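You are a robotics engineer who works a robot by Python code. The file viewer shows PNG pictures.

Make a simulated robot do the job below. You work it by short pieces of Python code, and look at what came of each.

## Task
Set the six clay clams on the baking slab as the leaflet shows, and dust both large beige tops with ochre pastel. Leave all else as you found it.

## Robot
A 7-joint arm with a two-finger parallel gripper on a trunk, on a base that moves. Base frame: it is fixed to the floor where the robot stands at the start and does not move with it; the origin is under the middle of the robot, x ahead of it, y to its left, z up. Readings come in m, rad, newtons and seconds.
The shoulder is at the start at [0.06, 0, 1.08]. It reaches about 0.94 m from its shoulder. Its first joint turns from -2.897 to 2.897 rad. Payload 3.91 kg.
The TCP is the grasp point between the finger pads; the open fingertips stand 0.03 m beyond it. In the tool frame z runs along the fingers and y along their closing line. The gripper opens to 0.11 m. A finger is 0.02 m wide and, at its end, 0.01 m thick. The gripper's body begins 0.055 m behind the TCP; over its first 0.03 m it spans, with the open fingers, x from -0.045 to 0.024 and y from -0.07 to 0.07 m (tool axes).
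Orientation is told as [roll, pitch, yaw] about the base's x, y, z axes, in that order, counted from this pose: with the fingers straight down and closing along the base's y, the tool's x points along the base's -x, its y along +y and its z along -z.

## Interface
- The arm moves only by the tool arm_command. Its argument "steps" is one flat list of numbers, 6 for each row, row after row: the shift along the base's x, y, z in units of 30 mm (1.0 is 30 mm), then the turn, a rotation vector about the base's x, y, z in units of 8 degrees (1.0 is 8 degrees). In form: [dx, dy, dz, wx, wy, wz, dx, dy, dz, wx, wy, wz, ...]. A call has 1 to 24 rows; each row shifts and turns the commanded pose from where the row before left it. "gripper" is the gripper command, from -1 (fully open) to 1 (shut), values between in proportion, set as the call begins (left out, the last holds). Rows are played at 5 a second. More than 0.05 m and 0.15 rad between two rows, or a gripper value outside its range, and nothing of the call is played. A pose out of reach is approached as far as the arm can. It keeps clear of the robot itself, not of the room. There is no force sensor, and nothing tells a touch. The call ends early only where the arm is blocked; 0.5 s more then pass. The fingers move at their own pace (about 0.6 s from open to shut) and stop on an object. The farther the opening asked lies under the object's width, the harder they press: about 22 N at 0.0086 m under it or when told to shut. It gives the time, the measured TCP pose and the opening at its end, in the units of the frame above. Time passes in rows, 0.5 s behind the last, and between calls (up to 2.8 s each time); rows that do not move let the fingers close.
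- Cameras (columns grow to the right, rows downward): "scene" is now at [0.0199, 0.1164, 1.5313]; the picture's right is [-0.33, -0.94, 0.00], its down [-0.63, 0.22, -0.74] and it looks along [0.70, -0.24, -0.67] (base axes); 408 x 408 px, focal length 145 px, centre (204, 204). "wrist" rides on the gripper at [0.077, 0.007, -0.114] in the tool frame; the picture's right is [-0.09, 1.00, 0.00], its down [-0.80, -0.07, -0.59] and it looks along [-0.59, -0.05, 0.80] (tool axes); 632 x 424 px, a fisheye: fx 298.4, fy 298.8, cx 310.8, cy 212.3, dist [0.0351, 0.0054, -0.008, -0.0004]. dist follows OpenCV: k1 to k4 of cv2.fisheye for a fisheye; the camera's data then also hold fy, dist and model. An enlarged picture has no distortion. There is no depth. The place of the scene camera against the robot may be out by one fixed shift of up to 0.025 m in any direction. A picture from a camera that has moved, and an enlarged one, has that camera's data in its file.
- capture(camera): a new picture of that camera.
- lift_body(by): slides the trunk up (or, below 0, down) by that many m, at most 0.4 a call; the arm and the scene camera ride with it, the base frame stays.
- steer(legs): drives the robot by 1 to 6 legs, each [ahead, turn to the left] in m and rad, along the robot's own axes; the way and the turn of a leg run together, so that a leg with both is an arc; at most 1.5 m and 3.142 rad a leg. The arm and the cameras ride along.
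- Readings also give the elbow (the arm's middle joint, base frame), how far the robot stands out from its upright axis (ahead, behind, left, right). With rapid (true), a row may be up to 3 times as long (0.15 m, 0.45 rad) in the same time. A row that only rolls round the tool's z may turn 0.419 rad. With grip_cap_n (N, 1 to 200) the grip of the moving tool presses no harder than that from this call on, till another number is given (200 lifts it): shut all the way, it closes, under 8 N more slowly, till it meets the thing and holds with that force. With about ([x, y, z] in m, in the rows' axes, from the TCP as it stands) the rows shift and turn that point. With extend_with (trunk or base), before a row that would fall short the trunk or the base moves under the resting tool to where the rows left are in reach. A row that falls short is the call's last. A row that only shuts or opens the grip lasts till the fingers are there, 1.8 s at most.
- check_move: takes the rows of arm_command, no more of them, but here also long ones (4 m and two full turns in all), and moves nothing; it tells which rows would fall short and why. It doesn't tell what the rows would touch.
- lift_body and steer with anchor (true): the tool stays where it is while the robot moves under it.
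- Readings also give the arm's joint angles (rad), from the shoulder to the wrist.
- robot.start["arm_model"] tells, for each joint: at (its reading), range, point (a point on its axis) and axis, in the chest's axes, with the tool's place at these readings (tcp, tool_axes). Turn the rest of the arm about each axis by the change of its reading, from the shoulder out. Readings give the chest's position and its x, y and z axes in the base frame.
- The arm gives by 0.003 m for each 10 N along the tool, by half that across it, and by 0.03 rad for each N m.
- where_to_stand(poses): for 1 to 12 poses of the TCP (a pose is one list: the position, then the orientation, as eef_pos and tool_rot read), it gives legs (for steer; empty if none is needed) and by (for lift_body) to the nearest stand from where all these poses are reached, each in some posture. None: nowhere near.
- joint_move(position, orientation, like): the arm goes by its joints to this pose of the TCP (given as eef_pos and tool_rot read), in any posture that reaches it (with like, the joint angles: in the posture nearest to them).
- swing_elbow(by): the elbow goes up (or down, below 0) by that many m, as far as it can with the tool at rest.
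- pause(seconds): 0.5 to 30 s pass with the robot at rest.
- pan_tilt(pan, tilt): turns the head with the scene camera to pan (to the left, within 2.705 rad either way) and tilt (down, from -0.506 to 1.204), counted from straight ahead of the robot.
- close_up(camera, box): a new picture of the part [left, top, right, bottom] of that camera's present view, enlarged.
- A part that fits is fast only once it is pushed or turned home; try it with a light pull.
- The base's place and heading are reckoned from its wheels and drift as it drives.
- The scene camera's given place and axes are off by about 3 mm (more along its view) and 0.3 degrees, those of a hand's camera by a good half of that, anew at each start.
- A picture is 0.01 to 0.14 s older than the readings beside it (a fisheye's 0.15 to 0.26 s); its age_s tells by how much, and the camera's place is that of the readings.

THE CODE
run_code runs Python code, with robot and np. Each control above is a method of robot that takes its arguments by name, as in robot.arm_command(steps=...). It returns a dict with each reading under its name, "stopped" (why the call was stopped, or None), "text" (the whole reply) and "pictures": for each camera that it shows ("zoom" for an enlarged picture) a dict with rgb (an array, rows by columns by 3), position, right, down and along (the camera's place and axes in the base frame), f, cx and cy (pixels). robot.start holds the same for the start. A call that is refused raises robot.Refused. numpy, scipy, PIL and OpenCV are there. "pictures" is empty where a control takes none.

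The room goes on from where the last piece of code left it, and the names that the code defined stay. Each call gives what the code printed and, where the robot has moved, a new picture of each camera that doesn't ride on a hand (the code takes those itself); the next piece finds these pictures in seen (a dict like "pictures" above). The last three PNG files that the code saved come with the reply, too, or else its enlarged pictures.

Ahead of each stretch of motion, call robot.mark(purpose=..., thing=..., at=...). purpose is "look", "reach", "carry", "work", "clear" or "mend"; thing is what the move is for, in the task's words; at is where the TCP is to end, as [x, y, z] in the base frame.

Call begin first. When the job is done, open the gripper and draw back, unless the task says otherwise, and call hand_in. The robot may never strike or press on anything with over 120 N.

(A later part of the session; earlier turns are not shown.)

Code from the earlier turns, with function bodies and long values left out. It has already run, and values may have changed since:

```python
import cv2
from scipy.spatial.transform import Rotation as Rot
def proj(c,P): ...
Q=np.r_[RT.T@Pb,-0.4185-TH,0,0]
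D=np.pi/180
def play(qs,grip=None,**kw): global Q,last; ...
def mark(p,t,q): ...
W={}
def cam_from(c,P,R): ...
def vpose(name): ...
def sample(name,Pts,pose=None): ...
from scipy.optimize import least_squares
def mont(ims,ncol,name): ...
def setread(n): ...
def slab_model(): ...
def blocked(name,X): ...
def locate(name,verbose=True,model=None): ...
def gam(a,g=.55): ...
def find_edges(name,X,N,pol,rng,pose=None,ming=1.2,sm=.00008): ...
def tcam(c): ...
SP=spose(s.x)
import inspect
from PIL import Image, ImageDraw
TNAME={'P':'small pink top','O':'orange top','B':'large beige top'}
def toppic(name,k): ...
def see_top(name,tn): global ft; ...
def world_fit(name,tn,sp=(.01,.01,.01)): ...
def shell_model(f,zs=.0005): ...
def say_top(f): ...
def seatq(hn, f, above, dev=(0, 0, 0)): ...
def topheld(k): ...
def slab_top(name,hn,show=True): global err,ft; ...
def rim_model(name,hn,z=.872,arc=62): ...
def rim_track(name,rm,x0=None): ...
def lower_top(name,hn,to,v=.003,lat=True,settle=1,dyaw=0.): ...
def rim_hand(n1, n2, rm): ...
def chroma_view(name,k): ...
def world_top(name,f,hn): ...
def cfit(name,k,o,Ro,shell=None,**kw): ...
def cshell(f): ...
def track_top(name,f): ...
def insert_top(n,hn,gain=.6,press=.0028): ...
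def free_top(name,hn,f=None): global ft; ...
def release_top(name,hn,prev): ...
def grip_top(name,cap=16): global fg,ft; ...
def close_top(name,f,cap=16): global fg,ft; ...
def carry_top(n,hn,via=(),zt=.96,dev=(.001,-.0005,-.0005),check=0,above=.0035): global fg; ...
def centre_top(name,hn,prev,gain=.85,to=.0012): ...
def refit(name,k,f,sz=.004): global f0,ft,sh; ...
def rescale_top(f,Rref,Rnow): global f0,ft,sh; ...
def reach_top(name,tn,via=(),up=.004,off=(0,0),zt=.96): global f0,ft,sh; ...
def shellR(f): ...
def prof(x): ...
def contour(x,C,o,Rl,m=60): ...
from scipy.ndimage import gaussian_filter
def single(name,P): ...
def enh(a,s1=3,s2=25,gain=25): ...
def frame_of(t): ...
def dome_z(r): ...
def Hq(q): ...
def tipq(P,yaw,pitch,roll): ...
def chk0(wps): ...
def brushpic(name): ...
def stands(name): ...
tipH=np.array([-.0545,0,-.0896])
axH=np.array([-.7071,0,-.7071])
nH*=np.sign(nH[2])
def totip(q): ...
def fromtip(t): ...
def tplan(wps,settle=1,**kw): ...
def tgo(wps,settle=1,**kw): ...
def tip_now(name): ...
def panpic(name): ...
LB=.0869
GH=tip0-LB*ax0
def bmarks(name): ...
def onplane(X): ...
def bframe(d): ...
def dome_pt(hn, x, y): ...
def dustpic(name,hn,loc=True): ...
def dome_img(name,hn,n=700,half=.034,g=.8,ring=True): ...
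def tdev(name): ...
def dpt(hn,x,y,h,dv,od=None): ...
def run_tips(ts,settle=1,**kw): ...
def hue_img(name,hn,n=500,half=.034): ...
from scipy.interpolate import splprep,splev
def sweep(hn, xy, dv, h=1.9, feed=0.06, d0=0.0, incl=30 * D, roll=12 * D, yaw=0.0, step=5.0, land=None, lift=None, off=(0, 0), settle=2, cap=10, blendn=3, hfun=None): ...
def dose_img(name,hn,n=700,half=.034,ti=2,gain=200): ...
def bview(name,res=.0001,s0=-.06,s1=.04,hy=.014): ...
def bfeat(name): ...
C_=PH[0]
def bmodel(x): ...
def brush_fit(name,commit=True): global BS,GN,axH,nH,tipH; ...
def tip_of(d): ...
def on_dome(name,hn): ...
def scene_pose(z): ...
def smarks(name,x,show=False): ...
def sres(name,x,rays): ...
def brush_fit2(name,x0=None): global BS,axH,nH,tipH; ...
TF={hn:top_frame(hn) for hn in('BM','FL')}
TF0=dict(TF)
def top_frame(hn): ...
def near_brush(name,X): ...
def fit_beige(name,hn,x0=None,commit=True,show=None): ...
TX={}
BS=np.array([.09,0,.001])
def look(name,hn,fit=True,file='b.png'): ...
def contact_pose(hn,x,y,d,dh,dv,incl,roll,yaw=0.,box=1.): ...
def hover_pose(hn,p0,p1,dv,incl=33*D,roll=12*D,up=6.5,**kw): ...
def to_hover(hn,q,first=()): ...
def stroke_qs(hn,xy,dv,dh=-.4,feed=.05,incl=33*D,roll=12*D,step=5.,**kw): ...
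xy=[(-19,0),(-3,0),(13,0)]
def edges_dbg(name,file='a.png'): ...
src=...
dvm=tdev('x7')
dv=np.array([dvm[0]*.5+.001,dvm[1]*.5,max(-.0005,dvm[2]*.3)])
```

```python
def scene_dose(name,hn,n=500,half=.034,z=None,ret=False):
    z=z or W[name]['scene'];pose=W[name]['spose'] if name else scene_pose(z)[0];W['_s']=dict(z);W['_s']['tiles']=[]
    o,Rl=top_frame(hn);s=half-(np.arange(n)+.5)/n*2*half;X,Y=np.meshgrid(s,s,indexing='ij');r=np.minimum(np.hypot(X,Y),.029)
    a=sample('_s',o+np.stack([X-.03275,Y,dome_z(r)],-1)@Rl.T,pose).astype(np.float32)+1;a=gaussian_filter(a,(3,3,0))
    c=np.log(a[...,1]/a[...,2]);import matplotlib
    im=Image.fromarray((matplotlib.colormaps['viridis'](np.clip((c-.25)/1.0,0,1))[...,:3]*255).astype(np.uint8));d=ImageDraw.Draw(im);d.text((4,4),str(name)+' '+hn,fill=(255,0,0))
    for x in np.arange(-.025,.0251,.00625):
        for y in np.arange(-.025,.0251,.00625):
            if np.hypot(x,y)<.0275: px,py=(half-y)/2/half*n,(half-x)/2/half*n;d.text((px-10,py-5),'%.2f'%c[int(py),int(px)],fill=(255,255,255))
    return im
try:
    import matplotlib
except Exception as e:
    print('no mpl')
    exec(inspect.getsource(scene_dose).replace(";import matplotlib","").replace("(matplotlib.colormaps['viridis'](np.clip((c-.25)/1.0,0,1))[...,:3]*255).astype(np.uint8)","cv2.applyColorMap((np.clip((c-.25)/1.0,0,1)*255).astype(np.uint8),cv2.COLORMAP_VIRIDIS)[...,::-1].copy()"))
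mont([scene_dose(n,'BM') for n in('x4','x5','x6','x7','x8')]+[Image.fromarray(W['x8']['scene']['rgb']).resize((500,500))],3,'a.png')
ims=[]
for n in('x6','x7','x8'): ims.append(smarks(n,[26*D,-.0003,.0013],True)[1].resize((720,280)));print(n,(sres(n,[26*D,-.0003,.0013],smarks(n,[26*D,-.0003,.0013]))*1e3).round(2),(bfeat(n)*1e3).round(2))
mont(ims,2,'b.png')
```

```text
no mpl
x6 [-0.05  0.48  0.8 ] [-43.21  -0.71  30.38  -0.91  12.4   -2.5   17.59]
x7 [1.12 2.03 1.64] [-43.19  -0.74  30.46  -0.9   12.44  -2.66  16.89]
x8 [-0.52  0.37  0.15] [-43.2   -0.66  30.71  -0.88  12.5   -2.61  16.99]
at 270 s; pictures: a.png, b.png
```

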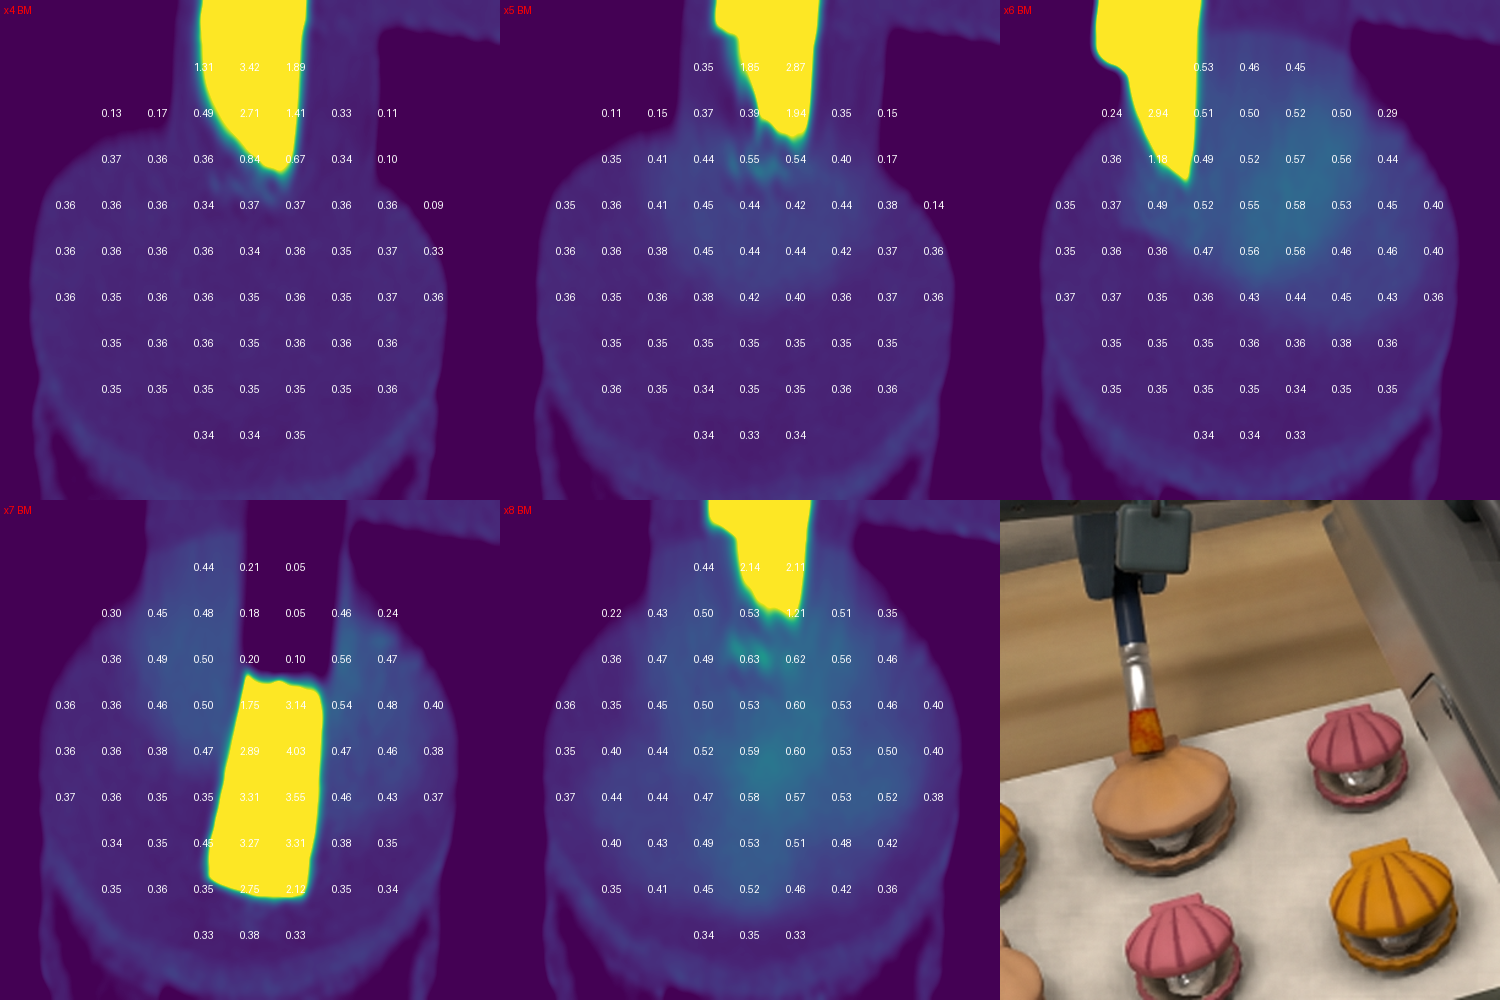

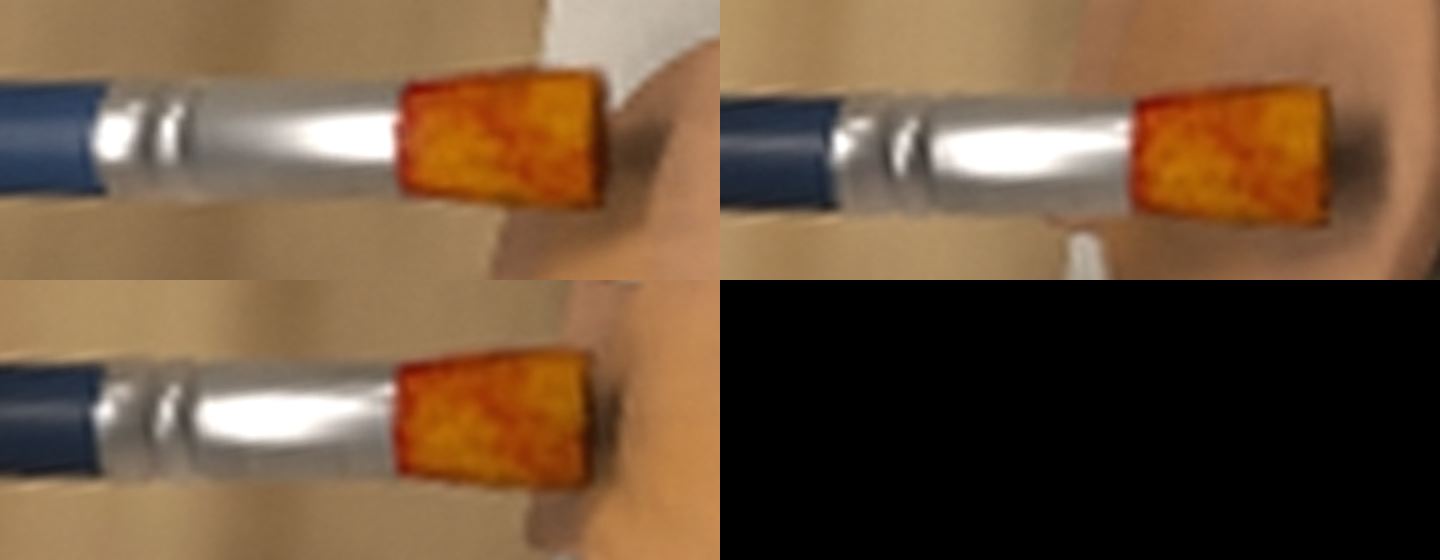

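```python
def brush_fit2(name):
    global tipH,axH,nH,BS
    m=bfeat(name)
    def fw(x):
        s_,sc=bmodel(x);return np.r_[(s_-m[:3]-[0,0,.0007])/[.0001,.0001,.0003],(x[1]+.0003)/.0005,(x[2]-.0013)/.0003]
    s=least_squares(fw,BS,x_scale=[.01,.001,.001],loss='soft_l1');x=s.x
    a,n=bframe(x[0]);G=GH+x[1]*a+x[2]*n;sc=bmodel(x)[1];y3=C_[1]+(m[5]-C_[1])/sc[1];y1=C_[1]+(m[3]-C_[1])/sc[0];yt=y3+(y3-y1)*.16
    tipH,axH,nH,BS=G+LB*a+[0,yt,0],a,n,x
    try: sr=(sres(name,x,smarks(name,x))*1e3).round(1)
    except Exception: sr=None
    print(name,'pivot deg %.2f slide mm %.2f up %.2f'%(x[0]/D,x[1]*1e3,x[2]*1e3),'tip',(tipH*1e3).round(1),'res',s.fun.round(1),'scene',sr)
brush_fit2('x8')
def contact_pose(hn,x,y,d,dh,dv,incl,roll,yaw=0.,box=.7):
    P_,n_=dome_pt(hn,x*1e-3,y*1e-3);q=np.array([0,0,0,yaw,45*D-d-incl,roll]);H=Hq(q);a,n=bframe(d)
    t=abs(n_@H[:,1]);side=(7*t-.56 if t>.16 else 21.5*t*t);side=.7+box*(side-.7)
    h=6*abs(n_@(H@n))-2.2+side+dh;q[:3]=P_+n_*h*1e-3-dv-H@tip_of(d);return q
LEFT=[(-16,7),(-7,10.5),(3,10.5),(12,4)];RIGHT=[(x,-y) for x,y in LEFT]
def do_strokes(hn,paths,dv,dh=-.8,feed=.02,settle=2,cap=14,**kw):
    qs=[Q.copy()]
    for i,xy in enumerate(paths):
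        st=stroke_qs(hn,xy,dv,dh=dh[i] if np.ndim(dh) else dh,feed=feed,**kw);hv=st[0].copy();hv[0]-=.003;hv[2]+=.003
        qs=to_hover(hn,hv,qs)+st;e=st[-1].copy();e[0]+=.002;e[2]+=.004;qs.append(e)
    mark('work',TNAME['B'],qs[-1]);return play(qs+[qs[-1]]*settle,grip_cap_n=cap)
def look2(name,hn,fit=True):
    look(name,hn,fit=False)
    if fit: fit_beige(name,hn,commit=False)
    mont([scene_dose(name,hn,n=700),Image.fromarray(W[name]['scene']['rgb']).resize((700,700),Image.LANCZOS)],2,'b.png')
dv=np.array([.0026,.0005,-.0003])
do_strokes('BM',[LEFT],dv);look2('x9','BM')
```

```text
x8 pivot deg 26.09 slide mm -0.31 up 1.30 tip [-75.4  -0.3 -55. ] res [ 0.  -0.   0.1 -0.   0. ] scene [-0.5  0.4  0.2]
t 273.9 cmd [0.8394 0.1841 0.9703] [  0.  -14.7  12. ] | meas-cmd mm [ 2.5 -2.6 -2. ] rot mrad [-4.3  1.7  3.9] grip 0.0114 stopped None
   joints [-0.339, 0.764, -0.173, 1.414, 0.408, 0.712, -0.077] elbow [0.4846 0.0937 1.33  ] chest z 1.0809
x9 dev [ 1.89 -0.25 -1.06 -4.67  0.05  8.2 ] read [ 1.9 -1.1 -1.4 -4.7  0.5  7.8] sd [0.21 0.32 0.12] res mm 0.013 {'edge': 57}
x9 pivot deg 28.13 slide mm -0.31 up 1.30 tip [-76.3   0.9 -52. ] res [-0.   0.1 -0.1 -0.  -0. ] scene [-0.6  0.3  0.1]
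    tip on dome [11.2  3.2] z 20.3 h 5.8
    tip dev mm [ 1.8 -1.1 -1.1]
    BM centre moved mm [ 1.7 -2.4 -0. ] roll/pitch/yaw [-0.  -0.  11.3] n 42 res 0.04
at 274 s; pictures: scene, a.png, b.png
```

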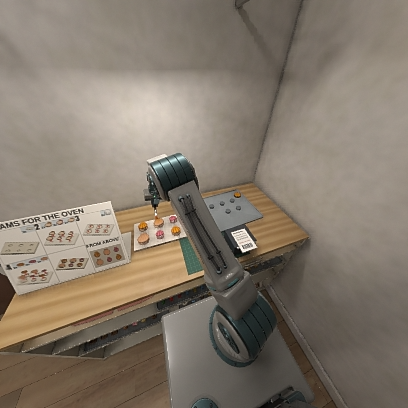

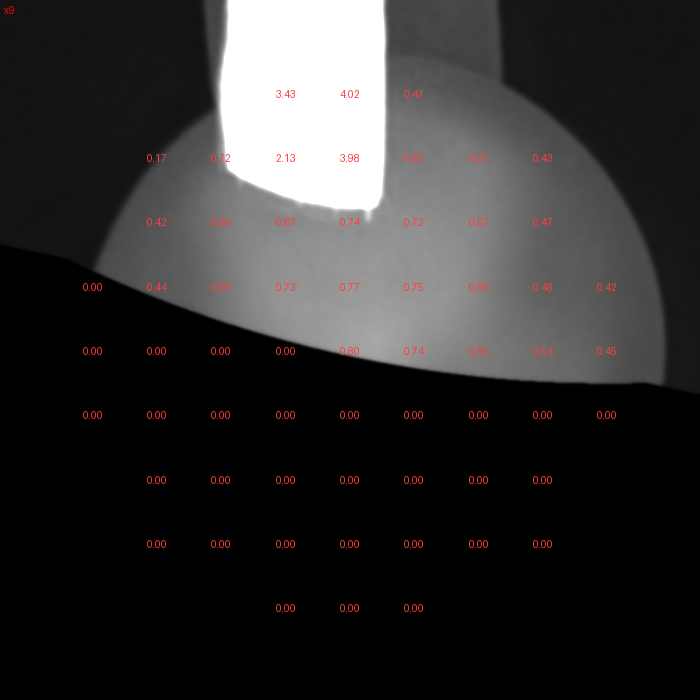

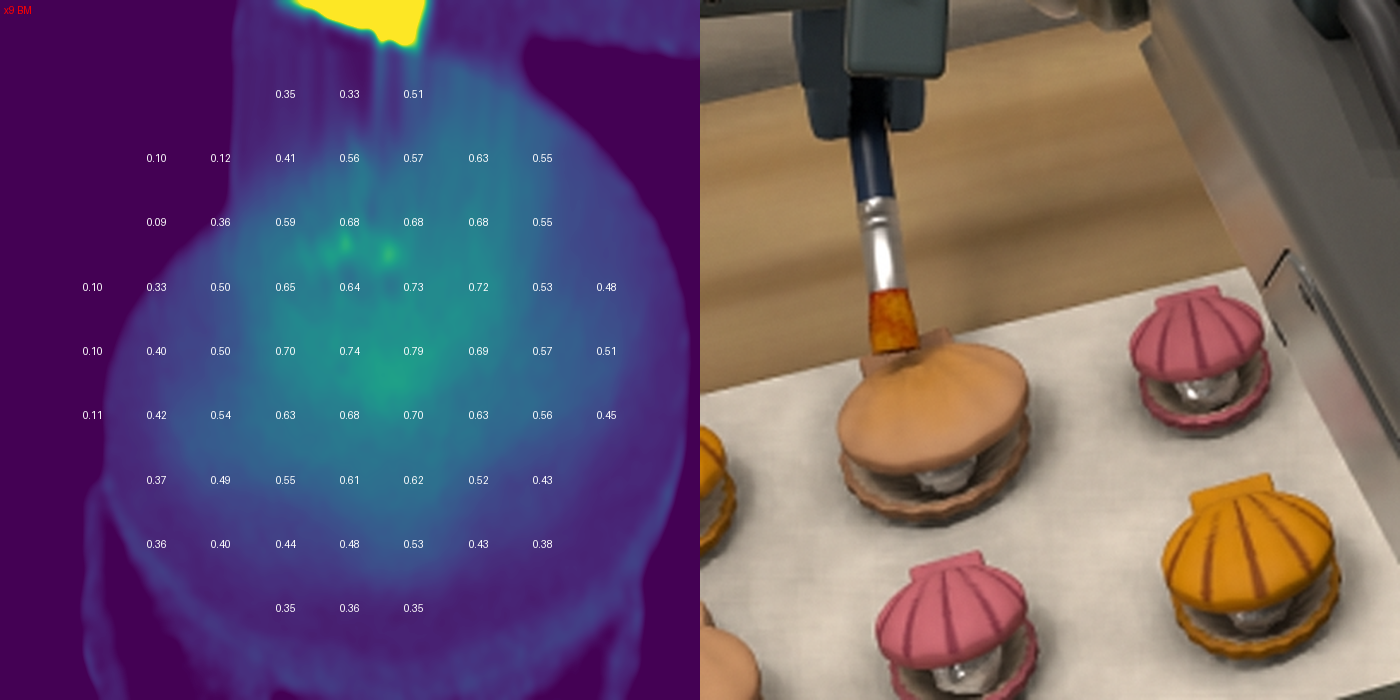

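```python
def dose_arr(name,hn,frame,n=340,half=.034,src='scene'):
    o,Rl=frame;s=half-(np.arange(n)+.5)/n*2*half;X,Y=np.meshgrid(s,s,indexing='ij');r=np.minimum(np.hypot(X,Y),.029);P=o+np.stack([X-.03275,Y,dome_z(r)],-1)@Rl.T
    if src=='scene':
        W['_s']=dict(W[name]['scene']);W['_s']['tiles']=[];a=sample('_s',P,W[name]['spose'])
    else:
        v=dict(W[name]);v['tiles']=[W[name]['tiles'][2]];W['_t']=v;a=sample('_t',P)
    a=gaussian_filter(a.astype(np.float32)+1,(2,2,0));return a
def cm(c,lo,hi,label='',n=500,half=.034,nums=True):
    im=Image.fromarray(cv2.applyColorMap((np.clip((c-lo)/(hi-lo),0,1)*255).astype(np.uint8),cv2.COLORMAP_TURBO)[...,::-1].copy()).resize((n,n));d=ImageDraw.Draw(im);d.text((4,4),label,fill=(255,255,255))
    if nums:
        for x in np.arange(-.025,.0251,.00625):
            for y in np.arange(-.025,.0251,.00625):
                if np.hypot(x,y)<.0275: px,py=(half-y)/2/half,(half-x)/2/half;d.text((px*n-10,py*n-5),'%.2f'%c[int(py*len(c)),int(px*len(c))],fill=(0,0,0))
    return im
def scene_frame(name,hn,x0):
    # the top's shift and turn from its outline in the head camera (checked against the wrist fit)
    o0,R0_=TF0[hn];c0=o0+R0_@[-.03275,0,0];Rl=Rot.from_euler('xyz',x0[3:]).as_matrix()@R0_;return c0+x0[:3]-Rl@[-.03275,0,0],Rl
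FR_={}
for n,x0 in(('x4',[-.0012,0,0,0,0,0]),('x5',[-.0012,-.0003,0,0,0,0]),('x6',[.0015,-.0008,0,0,0,8.5*D]),('x8',[.0015,-.0006,0,0,0,8.2*D]),('x9',[.0017,-.0024,0,0,0,11.3*D])): FR_[n]=scene_frame(n,'BM',np.array(x0))
L_={n:(lambda a:np.log(a[...,1]/a[...,2]))(dose_arr(n,'BM',FR_[n])) for n in FR_}
mont([cm(L_['x5']-.355,-.05,.3,'x5'),cm(L_['x6']-L_['x5'],-.05,.3,'x6-x5'),cm(L_['x8']-L_['x6'],-.05,.3,'x8-x6'),cm(L_['x9']-L_['x8'],-.05,.3,'x9-x8'),cm(L_['x9'],.3,1.,'x9'),Image.fromarray(dose_arr('x9','BM',FR_['x9']).clip(0,255).astype(np.uint8)).resize((500,500))],3,'a.png')
a=dose_arr('x9','BM',FR_['x9']);print(a[170,170],a[290,170],a[170,40])
print(W['w4']['tiles'][0]['rgb'][300:320,420:440].mean((0,1)))
```

```text
[184.6156 122.6061  56.8846] [200.0942 144.6241  97.8938] [169.5281 136.5531 108.7185]
[143.96    90.0075   0.29  ]
at 274 s; pictures: a.png
```

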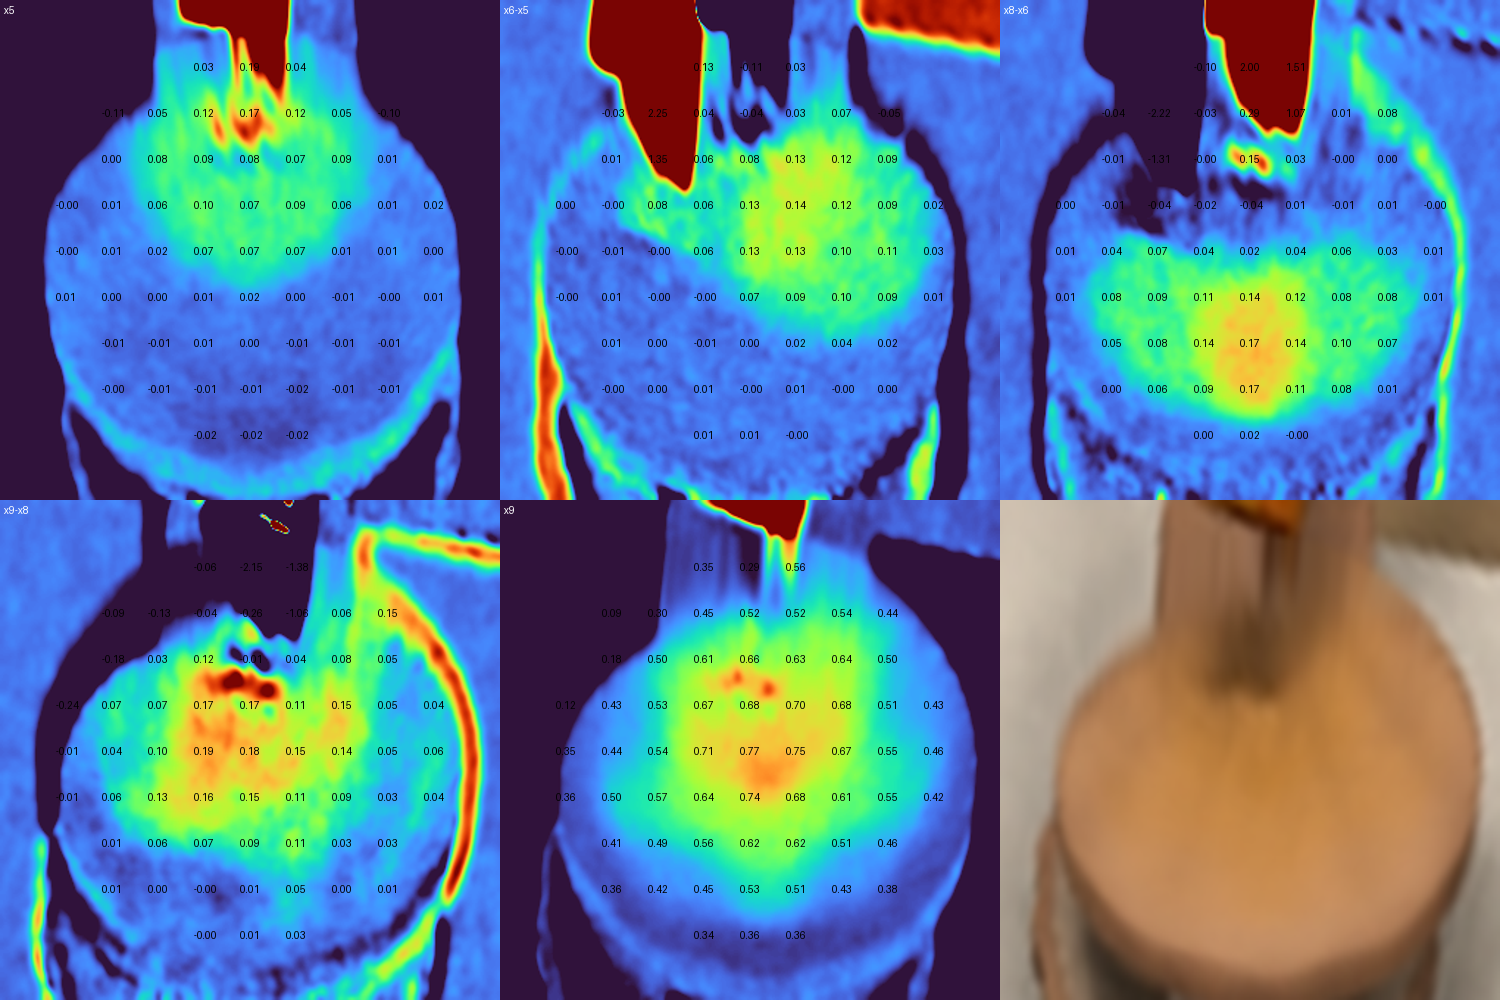

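```python
fit_beige('x9','BM')
dv=np.array([.0022,-.0003,-.0007])
do_strokes('BM',[[(-17,-10),(-9,-16),(2,-18),(12,-13)]],dv,dh=-.5);look2('x10','BM')
fit_beige('x10','BM');FR_['x10']=TF['BM']
L_['x10']=(lambda a:np.log(a[...,1]/a[...,2]))(dose_arr('x10','BM',FR_['x10']))
mont([cm(L_['x10']-L_['x9'],-.05,.3,'x10-x9'),cm(L_['x10'],.3,1.,'x10'),Image.fromarray(dose_arr('x10','BM',FR_['x10']).clip(0,255).astype(np.uint8)).resize((500,500))],3,'c.png')
```

```text
BM centre moved mm [ 1.7 -2.4 -0. ] roll/pitch/yaw [-0.  -0.  11.3] n 42 res 0.04
t 277.6 cmd [0.842  0.1664 0.9676] [  0.  -16.8  12. ] | meas-cmd mm [ 2.5 -1.3 -1.5] rot mrad [-5.2  3.   6.4] grip 0.0113 stopped None
   joints [-0.302, 0.752, -0.155, 1.449, 0.412, 0.658, -0.12] elbow [0.4848 0.0826 1.3331] chest z 1.0809
x10 dev [ 2.88 -0.1  -1.96 -6.94  1.52  9.  ] read [ 3.  -0.5 -0.8 -6.7  2.   9.1] sd [0.21 0.31 0.18] res mm 0.012 {'edge': 46}
x10 pivot deg 30.47 slide mm -0.32 up 1.30 tip [-77.2   0.1 -48.6] res [-0.  0. -0. -0. -0.] scene [-1.2 -0.2 -0.5]
    tip on dome [ 12.  -15.4] z 17.6 h 6.0
    tip dev mm [ 2.7 -1.1 -1.9]
    BM centre moved mm [1.7 0.2 0. ] roll/pitch/yaw [-0.   0.   8.3] n 45 res 0.02
    BM centre moved mm [1.7 0.2 0. ] roll/pitch/yaw [-0.   0.   8.3] n 45 res 0.02
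at 278 s; pictures: scene, a.png, b.png, c.png
```

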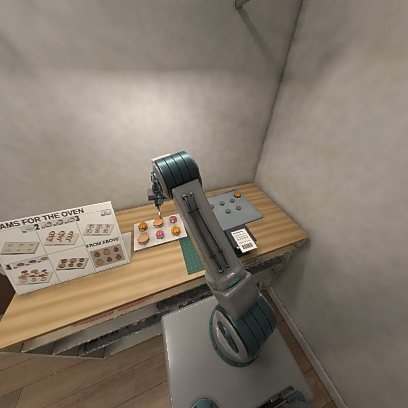

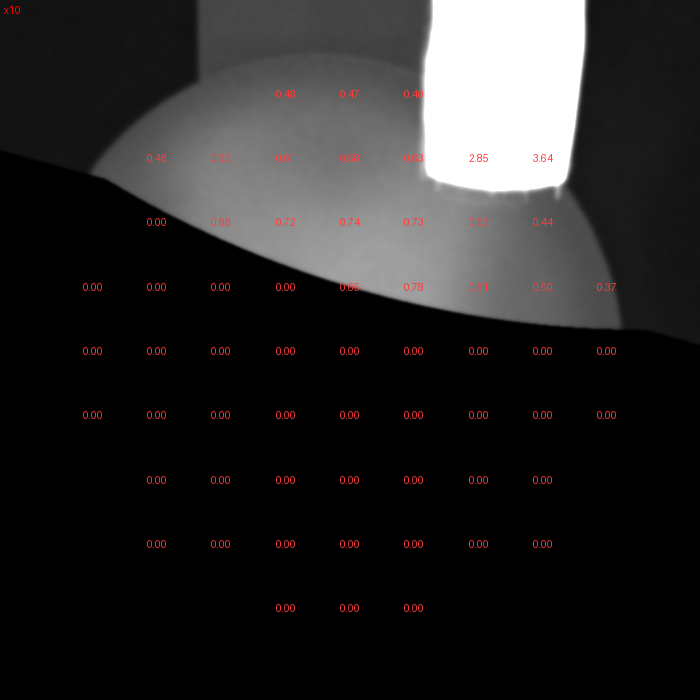

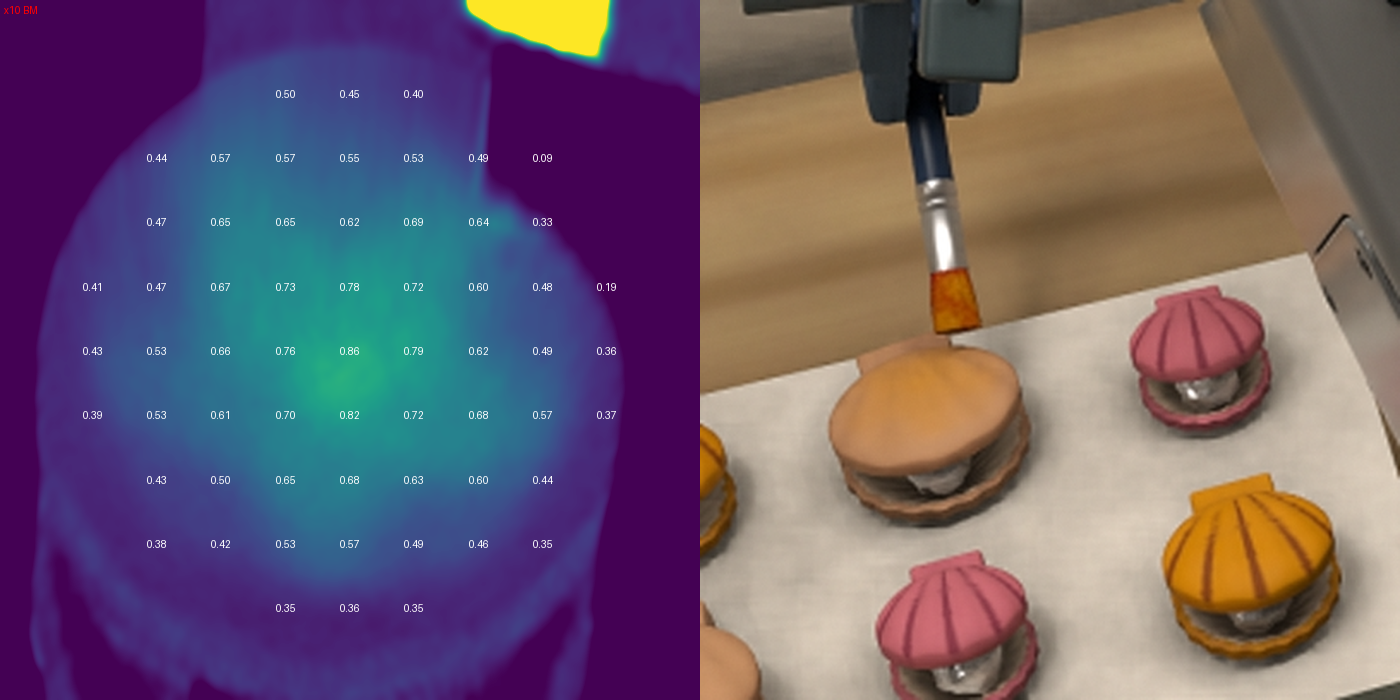

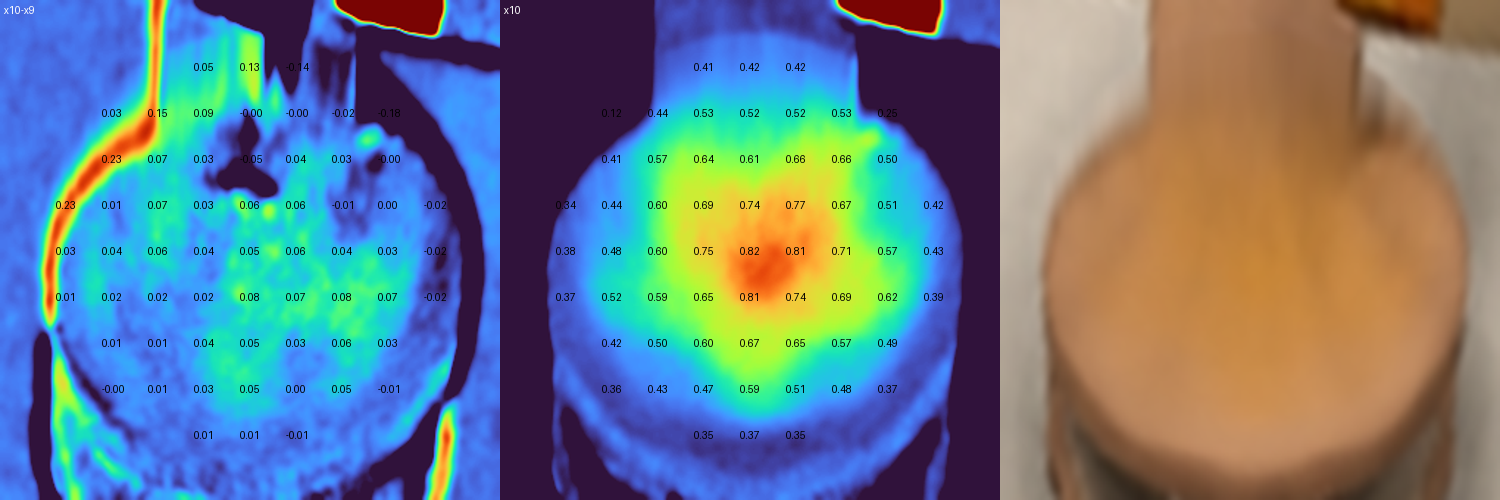

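```python
s_=.034-(np.arange(340)+.5)/340*.068;XX,YY=np.meshgrid(s_*1e3,s_*1e3,indexing='ij')
def disc(x,y,c,R=15.,w=1.3): return 1/(1+np.exp((np.hypot(x-c[0],y-c[1])-R)/w))
def fit_spots(c,mask,cs,free=True,shift=True):
    x,y,v=XX[mask][::7],YY[mask][::7],c[mask][::7];n=len(cs)
    def f(p):
        cc=cs+(p[n+3:].reshape(-1,2) if free else p[n+3:n+5]);m=p[n]+sum(p[i]*disc(x,y,cc[i],p[n+1],p[n+2]) for i in range(n))
        return np.r_[(m-v)/.01,(p[n]-.352)/.001,(p[n+1]-14.5)/(.5 if free else .02),(p[n+2]-1.3)/.05,p[n+3:]/(1. if free else .3)]
    s=least_squares(f,np.r_[np.full(n,.08),.352,14.5,1.3,np.zeros(2*n if free else 2)],loss='soft_l1');p=s.x
    return p[:n],p[n:n+3],cs+(p[n+3:].reshape(-1,2) if free else p[n+3:n+5]),np.median(np.abs(s.fun))*.01
cs=np.array([[0,0]]+[[12.5*np.cos(a),12.5*np.sin(a)] for a in np.array([0,72,144,216,288])*D])
def dmask(name,hn,a):
    lum=a.sum(2);c=np.log(a[...,1]/a[...,2]);return (np.hypot(XX,YY)<25)&(XX<14)&(c<1.6)&(c>.25)&(a[...,0]>.8*np.median(a[...,0][np.hypot(XX,YY)<20]))
ims=[]
for n in('x5','x6','x8','x9','x10'):
    a=dose_arr(n,'BM',FR_[n]);m=dmask(n,'BM',a);am,pp,cc,rs=fit_spots(L_[n],m,cs,free=n in('x8','x10'));print(n,am.round(3),pp.round(2),cc.round(1).tolist(),round(rs,3))
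    if n in('x8','x10'):
        mod=pp[0]+sum(am[i]*disc(XX,YY,cc[i],pp[1],pp[2]) for i in range(6));ims+=[cm(L_[n],.3,.9,n,nums=False),cm(mod,.3,.9,'model',nums=False),cm(np.where(m,L_[n]-mod,0),-.06,.06,'rest',nums=False)]
mont(ims,3,'a.png')
```

```text
x5 [ 0.     0.081  0.008 -0.001 -0.004  0.009] [ 0.35 15.21  1.28] [[-1.3, 0.0], [11.2, 0.0], [2.5, 11.9], [-11.5, 7.4], [-11.5, -7.3], [2.5, -11.8]] 0.004
x6 [-0.005  0.139  0.008  0.007 -0.     0.102] [ 0.34 14.5   1.59] [[-1.8, 0.0], [10.7, 0.0], [2.1, 11.9], [-11.9, 7.4], [-11.9, -7.3], [2.1, -11.9]] 0.005
x8 [-0.079  0.211  0.081  0.192  0.165  0.171] [ 0.26 14.15  2.46] [[-3.2, 0.5], [13.5, 0.1], [4.9, 19.5], [-10.3, 6.9], [-10.7, -7.5], [3.1, -15.2]] 0.008
x9 [0.06  0.173 0.124 0.115 0.085 0.146] [ 0.32 14.26  1.85] [[-2.1, -2.4], [10.4, -2.4], [1.8, 9.5], [-12.2, 5.0], [-12.2, -9.7], [1.8, -14.2]] 0.012
x10 [0.041 0.271 0.185 0.193 0.236 0.257] [ 0.22 14.25  2.41] [[-0.6, 0.0], [13.3, 0.0], [3.1, 14.7], [-11.5, 7.4], [-11.6, -8.2], [3.0, -14.9]] 0.01
at 278 s; pictures: a.png
```

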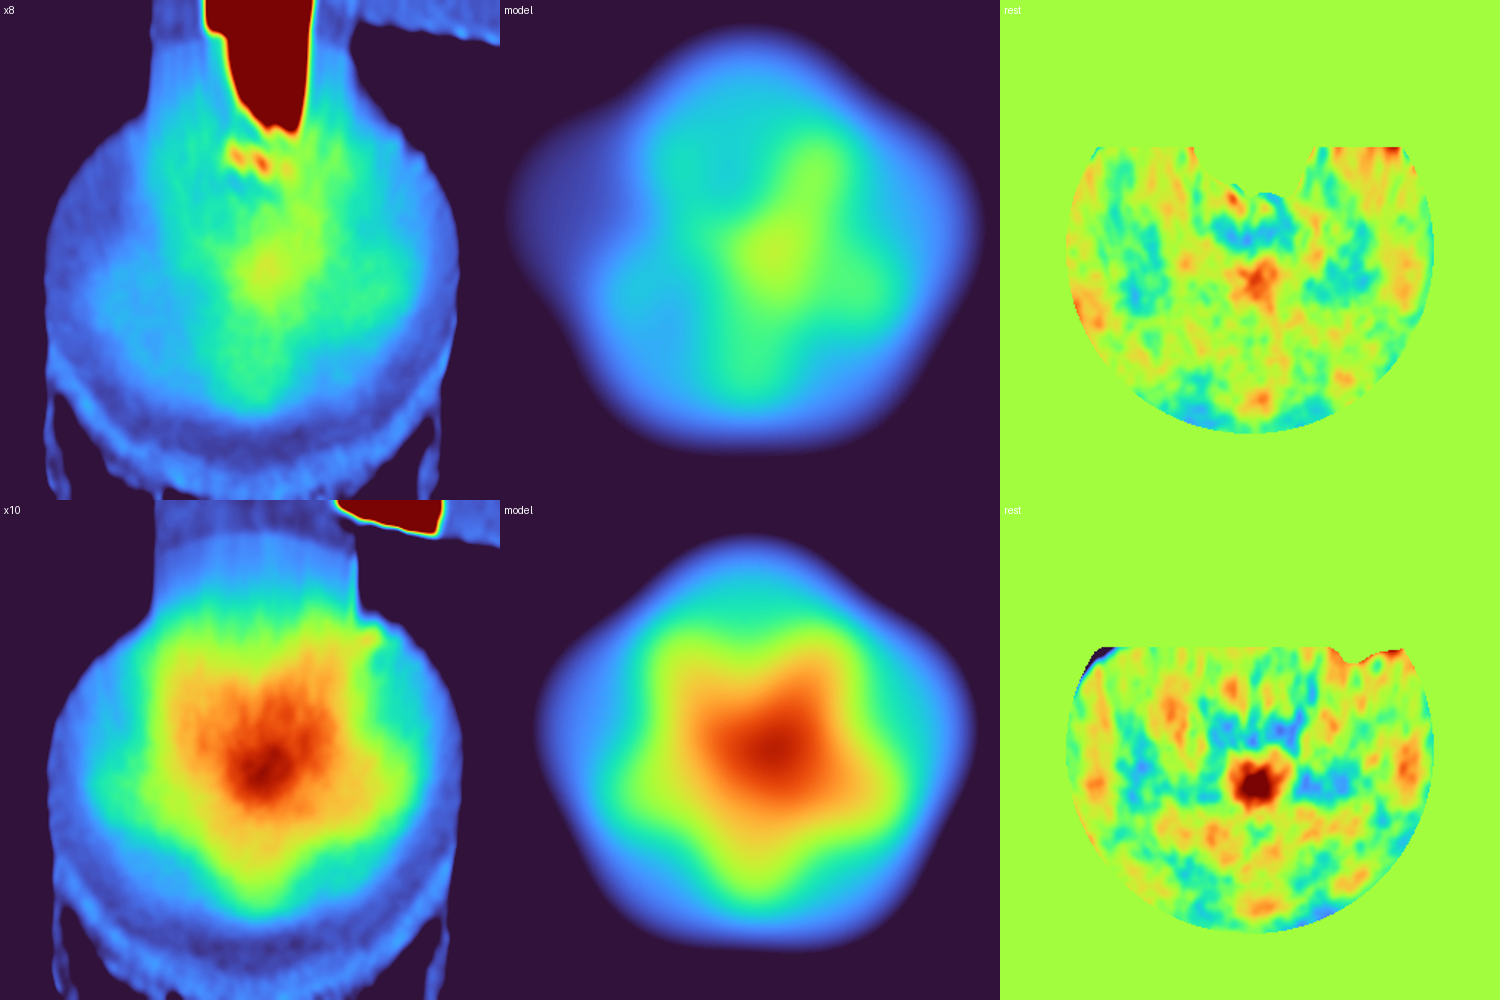

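```python
cs=np.array([[-2.8,0],[11.2,0],[2.3,12.2],[-11.5,7.4],[-11.5,-7.4],[2.3,-12.2]])
def spots(name,hn,file='c.png'):
    a=dose_arr(name,hn,TF[hn]);c=np.log(a[...,1]/a[...,2]);m=dmask(name,hn,a)&(np.hypot(XX+3.5,YY)>4);x,y,v=XX[m][::7],YY[m][::7],c[m][::7]
    def f(p): return np.r_[(.352+sum(p[i]*disc(x,y,cs[i]+p[6:8],14.5,1.5) for i in range(6))-v)/.012,p[6:8]/.3]
    s=least_squares(f,np.r_[np.full(6,.1),0,0],loss='soft_l1');print('    coats C,back,left,front-left,front-right,right',s.x[:6].round(3),'shift',s.x[6:].round(1),'res %.3f'%(np.median(np.abs(s.fun))*.012),'centre %.2f'%c[np.hypot(XX+3,YY)<3].mean())
    L_[name]=c;mont([cm(c,.3,1.3,name,n=700),Image.fromarray(W[name]['scene']['rgb']).resize((700,700),Image.LANCZOS)],2,file);return s.x[:6]
for n in('x5','x6','x8','x9','x10'):
    TF['BM']=FR_[n];spots(n,'BM')
def stroke_qs(hn,xy,dv,dh=-.4,feed=.05,incl=31*D,roll=12*D,step=5.,d0=0.,back=.04,**kw):
    xy=np.array(xy,float);tck,u=splprep(xy.T,s=0,k=min(2,len(xy)-1));P=np.array(splev(np.linspace(0,1,300),tck)).T
    S=np.r_[0,np.cumsum(np.linalg.norm(np.diff(P,axis=0),axis=1))];n=int(np.ceil(S[-1]/step));ss=np.linspace(0,S[-1],n+1)
    P=np.c_[np.interp(ss,S,P[:,0]),np.interp(ss,S,P[:,1])]
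    qs=[contact_pose(hn,p[0],p[1],BS[0]+(d0+feed*s)*D,dh-back*max(0,p[0]+5),dv,incl,roll,**kw) for p,s in zip(P,ss)]
    a=qs[0].copy();a[0]-=.0035;a[2]+=.0008
    return [a]+qs
def do_strokes(hn,paths,dv,dh=.3,feed=.04,each=1.,settle=2,cap=22,**kw):
    qs=[Q.copy()]
    for i,xy in enumerate(paths):
        st=stroke_qs(hn,xy,dv,dh=dh[i] if np.ndim(dh) else dh,feed=feed,d0=each*i,**kw);hv=st[0].copy();hv[0]-=.003;hv[2]+=.003
        qs=to_hover(hn,hv,qs)+st;e=st[-1].copy();e[0]+=.002;e[2]+=.005;qs.append(e)
    mark('work',TNAME['B'],qs[-1]);return play(qs+[qs[-1]]*settle,grip_cap_n=cap)
def look3(name,hn):
    look(name,hn,fit=False);fit_beige(name,hn);return spots(name,hn)
LEFT=[(-18,5),(-8,6.5),(4,7),(16,4)];RIGHT=[(x,-y) for x,y in LEFT]
dv=np.array([.0024,-.0003,-.001])
do_strokes('BM',[LEFT],dv);look3('x11','BM')
```

```text
coats C,back,left,front-left,front-right,right [ 0.002  0.084  0.007 -0.003 -0.006  0.008] shift [-0.5  0.1] res 0.005 centre 0.42
    coats C,back,left,front-left,front-right,right [ 0.007  0.134  0.001 -0.002 -0.008  0.092] shift [-0.2 -0.1] res 0.005 centre 0.51
    coats C,back,left,front-left,front-right,right [-0.002  0.115  0.012  0.083  0.081  0.099] shift [ 0.4 -0.1] res 0.009 centre 0.60
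    coats C,back,left,front-left,front-right,right [0.089 0.154 0.094 0.091 0.062 0.116] shift [-0.1 -2.4] res 0.012 centre 0.77
    coats C,back,left,front-left,front-right,right [0.091 0.16  0.101 0.079 0.123 0.15 ] shift [ 0.1 -0.6] res 0.013 centre 0.84
t 281.1 cmd [0.8441 0.1874 0.9665] [  0.  -17.9  12. ] | meas-cmd mm [ 3.5 -2.8 -1.9] rot mrad [-3.3 -0.3  4.9] grip 0.0108 stopped None
   joints [-0.349, 0.764, -0.175, 1.442, 0.433, 0.634, -0.105] elbow [0.4819 0.0928 1.3291] chest z 1.0813
x11 dev [ 2.05 -0.01 -1.71 -3.24 -0.1   8.47] read [ 3.1 -0.4 -1.3 -3.2  0.1  8.3] sd [0.2  0.32 0.12] res mm 0.012 {'edge': 52}
x11 pivot deg 32.00 slide mm -0.35 up 1.30 tip [-77.7   0.8 -46.4] res [-0.   0.  -0.  -0.1 -0. ] scene [-0.6 -0.1 -0.4]
    tip on dome [16.9  4.1] z 18.6 h 6.1
    tip dev mm [ 2.  -0.7 -1.8]
    BM centre moved mm [1.7 0.2 0. ] roll/pitch/yaw [-0.  -0.   7.7] n 41 res 0.05
    coats C,back,left,front-left,front-right,right [0.092 0.138 0.075 0.119 0.106 0.166] shift [ 0.7 -5.3] res 0.016 centre 0.75
at 281 s; pictures: scene, b.png, a.png, c.png
```

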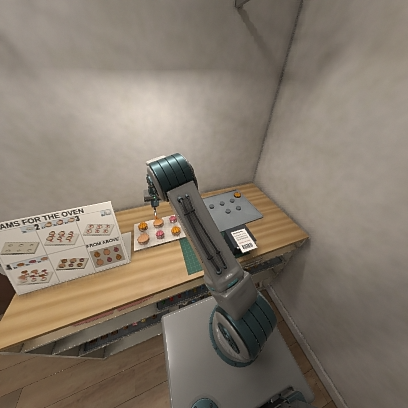

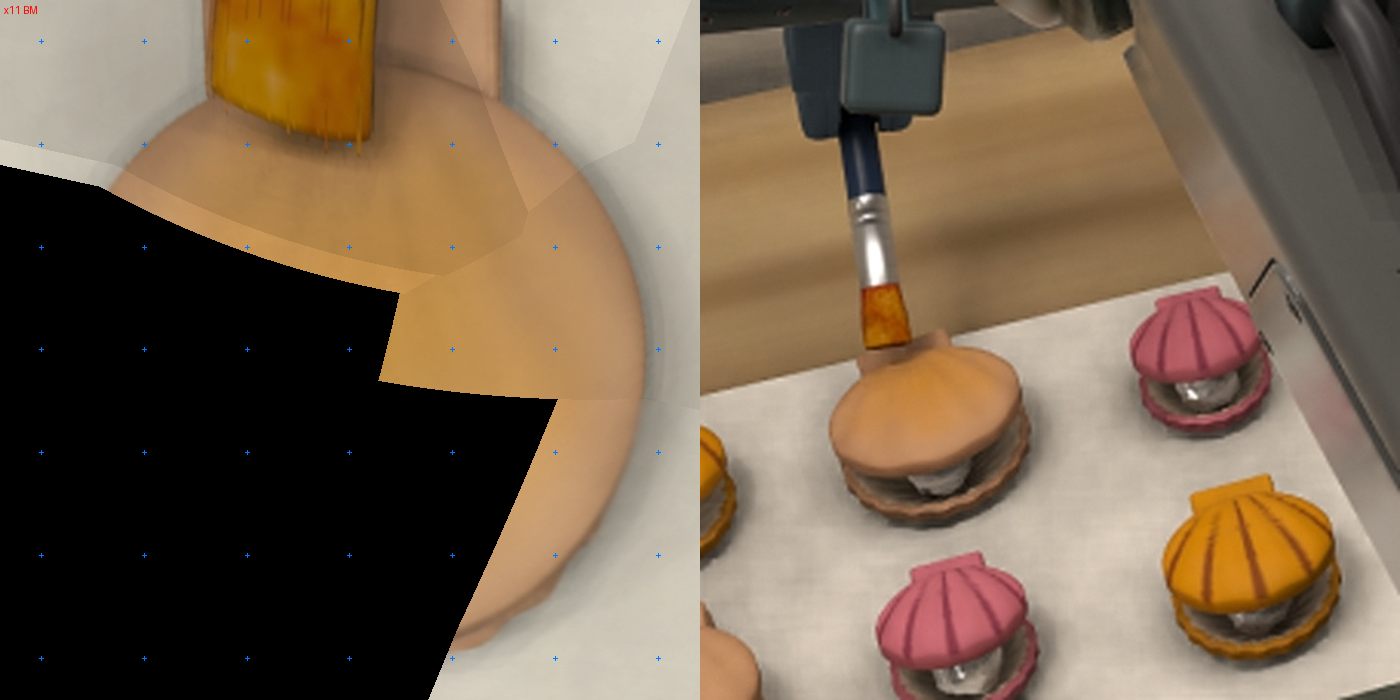

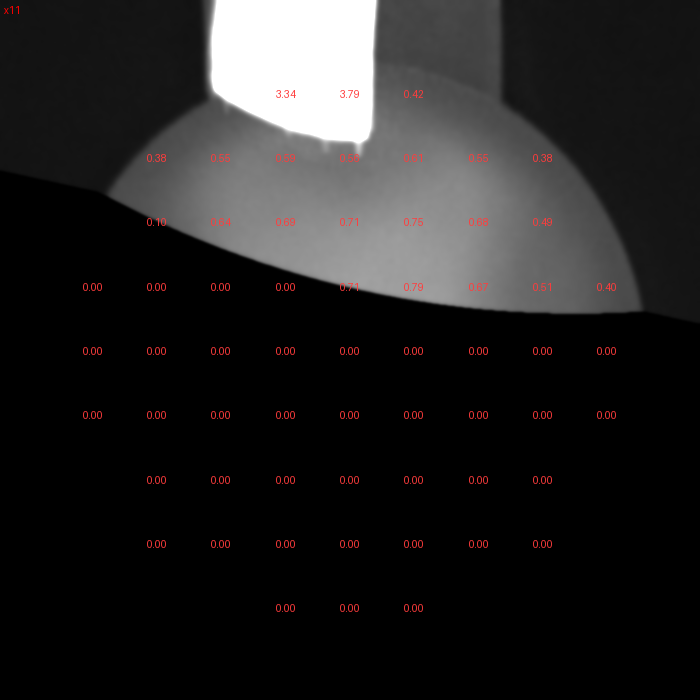

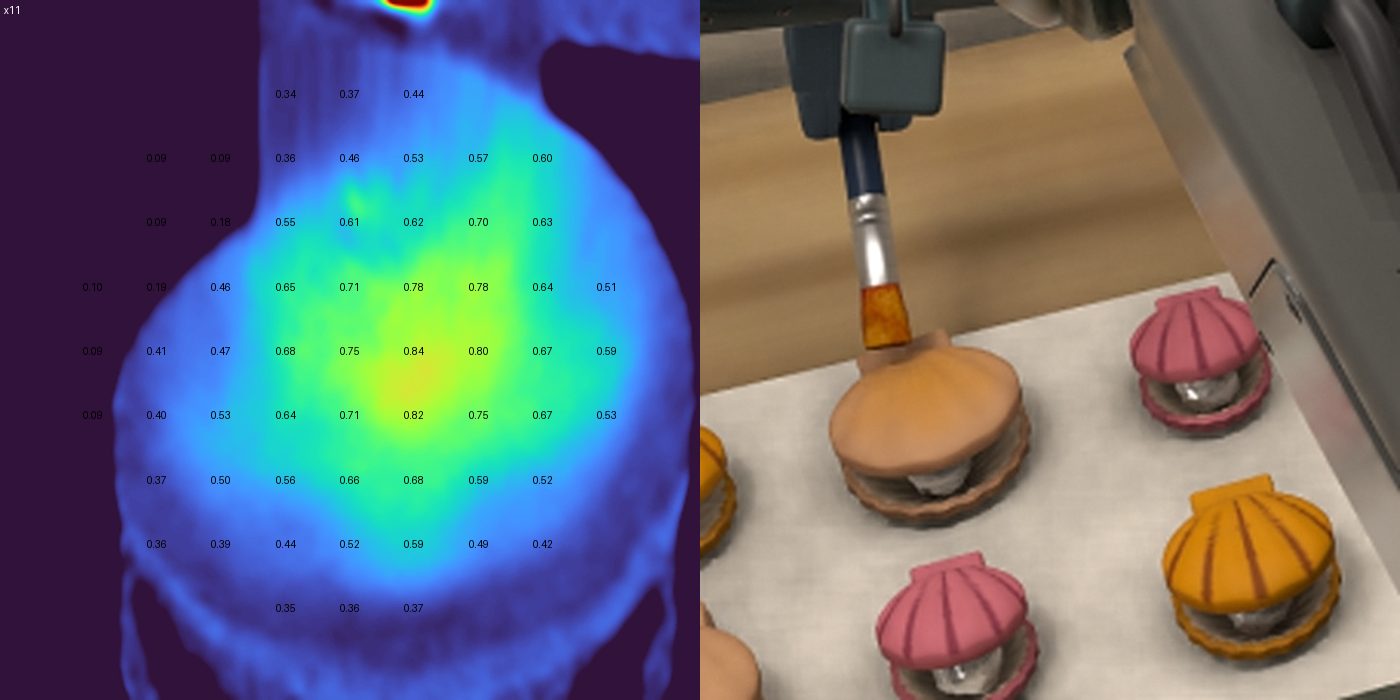

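```python
def scene_pose(z):
    dz=tcam(z)[0][2]-1.5317;return (SP[0]+[0,0,dz*.8+.00005],SP[1]),np.array([0,0,dz]),0,0
FR_['x11']=TF['BM'];ims=[]
for n in('x5','x6','x8','x9','x10','x11'):
    W[n]['spose']=scene_pose(W[n]['scene'])[0];TF['BM']=FR_[n];print(n,end='');spots(n,'BM')
mont([cm(L_['x9']-L_['x8'],-.05,.2,'x9-x8'),cm(L_['x10']-L_['x9'],-.05,.2,'x10-x9'),cm(L_['x11']-L_['x10'],-.05,.2,'x11-x10')]+[cm(L_[n],.3,1.,n) for n in('x9','x10','x11')],3,'a.png')
mont([gam(bview(n,s0=-.02,s1=.05)[0],.8) for n in('x1','x6','x8','x9','x10','x11')],2,'b.png')
```

```text
x5    coats C,back,left,front-left,front-right,right [ 0.002  0.084  0.007 -0.003 -0.006  0.009] shift [-0.5  0.1] res 0.005 centre 0.42
x6    coats C,back,left,front-left,front-right,right [ 0.007  0.134  0.001 -0.002 -0.008  0.092] shift [-0.1 -0.1] res 0.005 centre 0.51
x8    coats C,back,left,front-left,front-right,right [-0.002  0.115  0.013  0.082  0.083  0.098] shift [0.5 0.4] res 0.009 centre 0.61
x9    coats C,back,left,front-left,front-right,right [0.09  0.157 0.102 0.076 0.077 0.105] shift [0.4 0.3] res 0.011 centre 0.79
x10    coats C,back,left,front-left,front-right,right [0.091 0.161 0.103 0.075 0.128 0.146] shift [0.3 0.2] res 0.013 centre 0.85
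x11    coats C,back,left,front-left,front-right,right [0.091 0.156 0.101 0.077 0.121 0.152] shift [-0.1  0.1] res 0.014 centre 0.85
at 281 s; pictures: c.png, a.png, b.png
```

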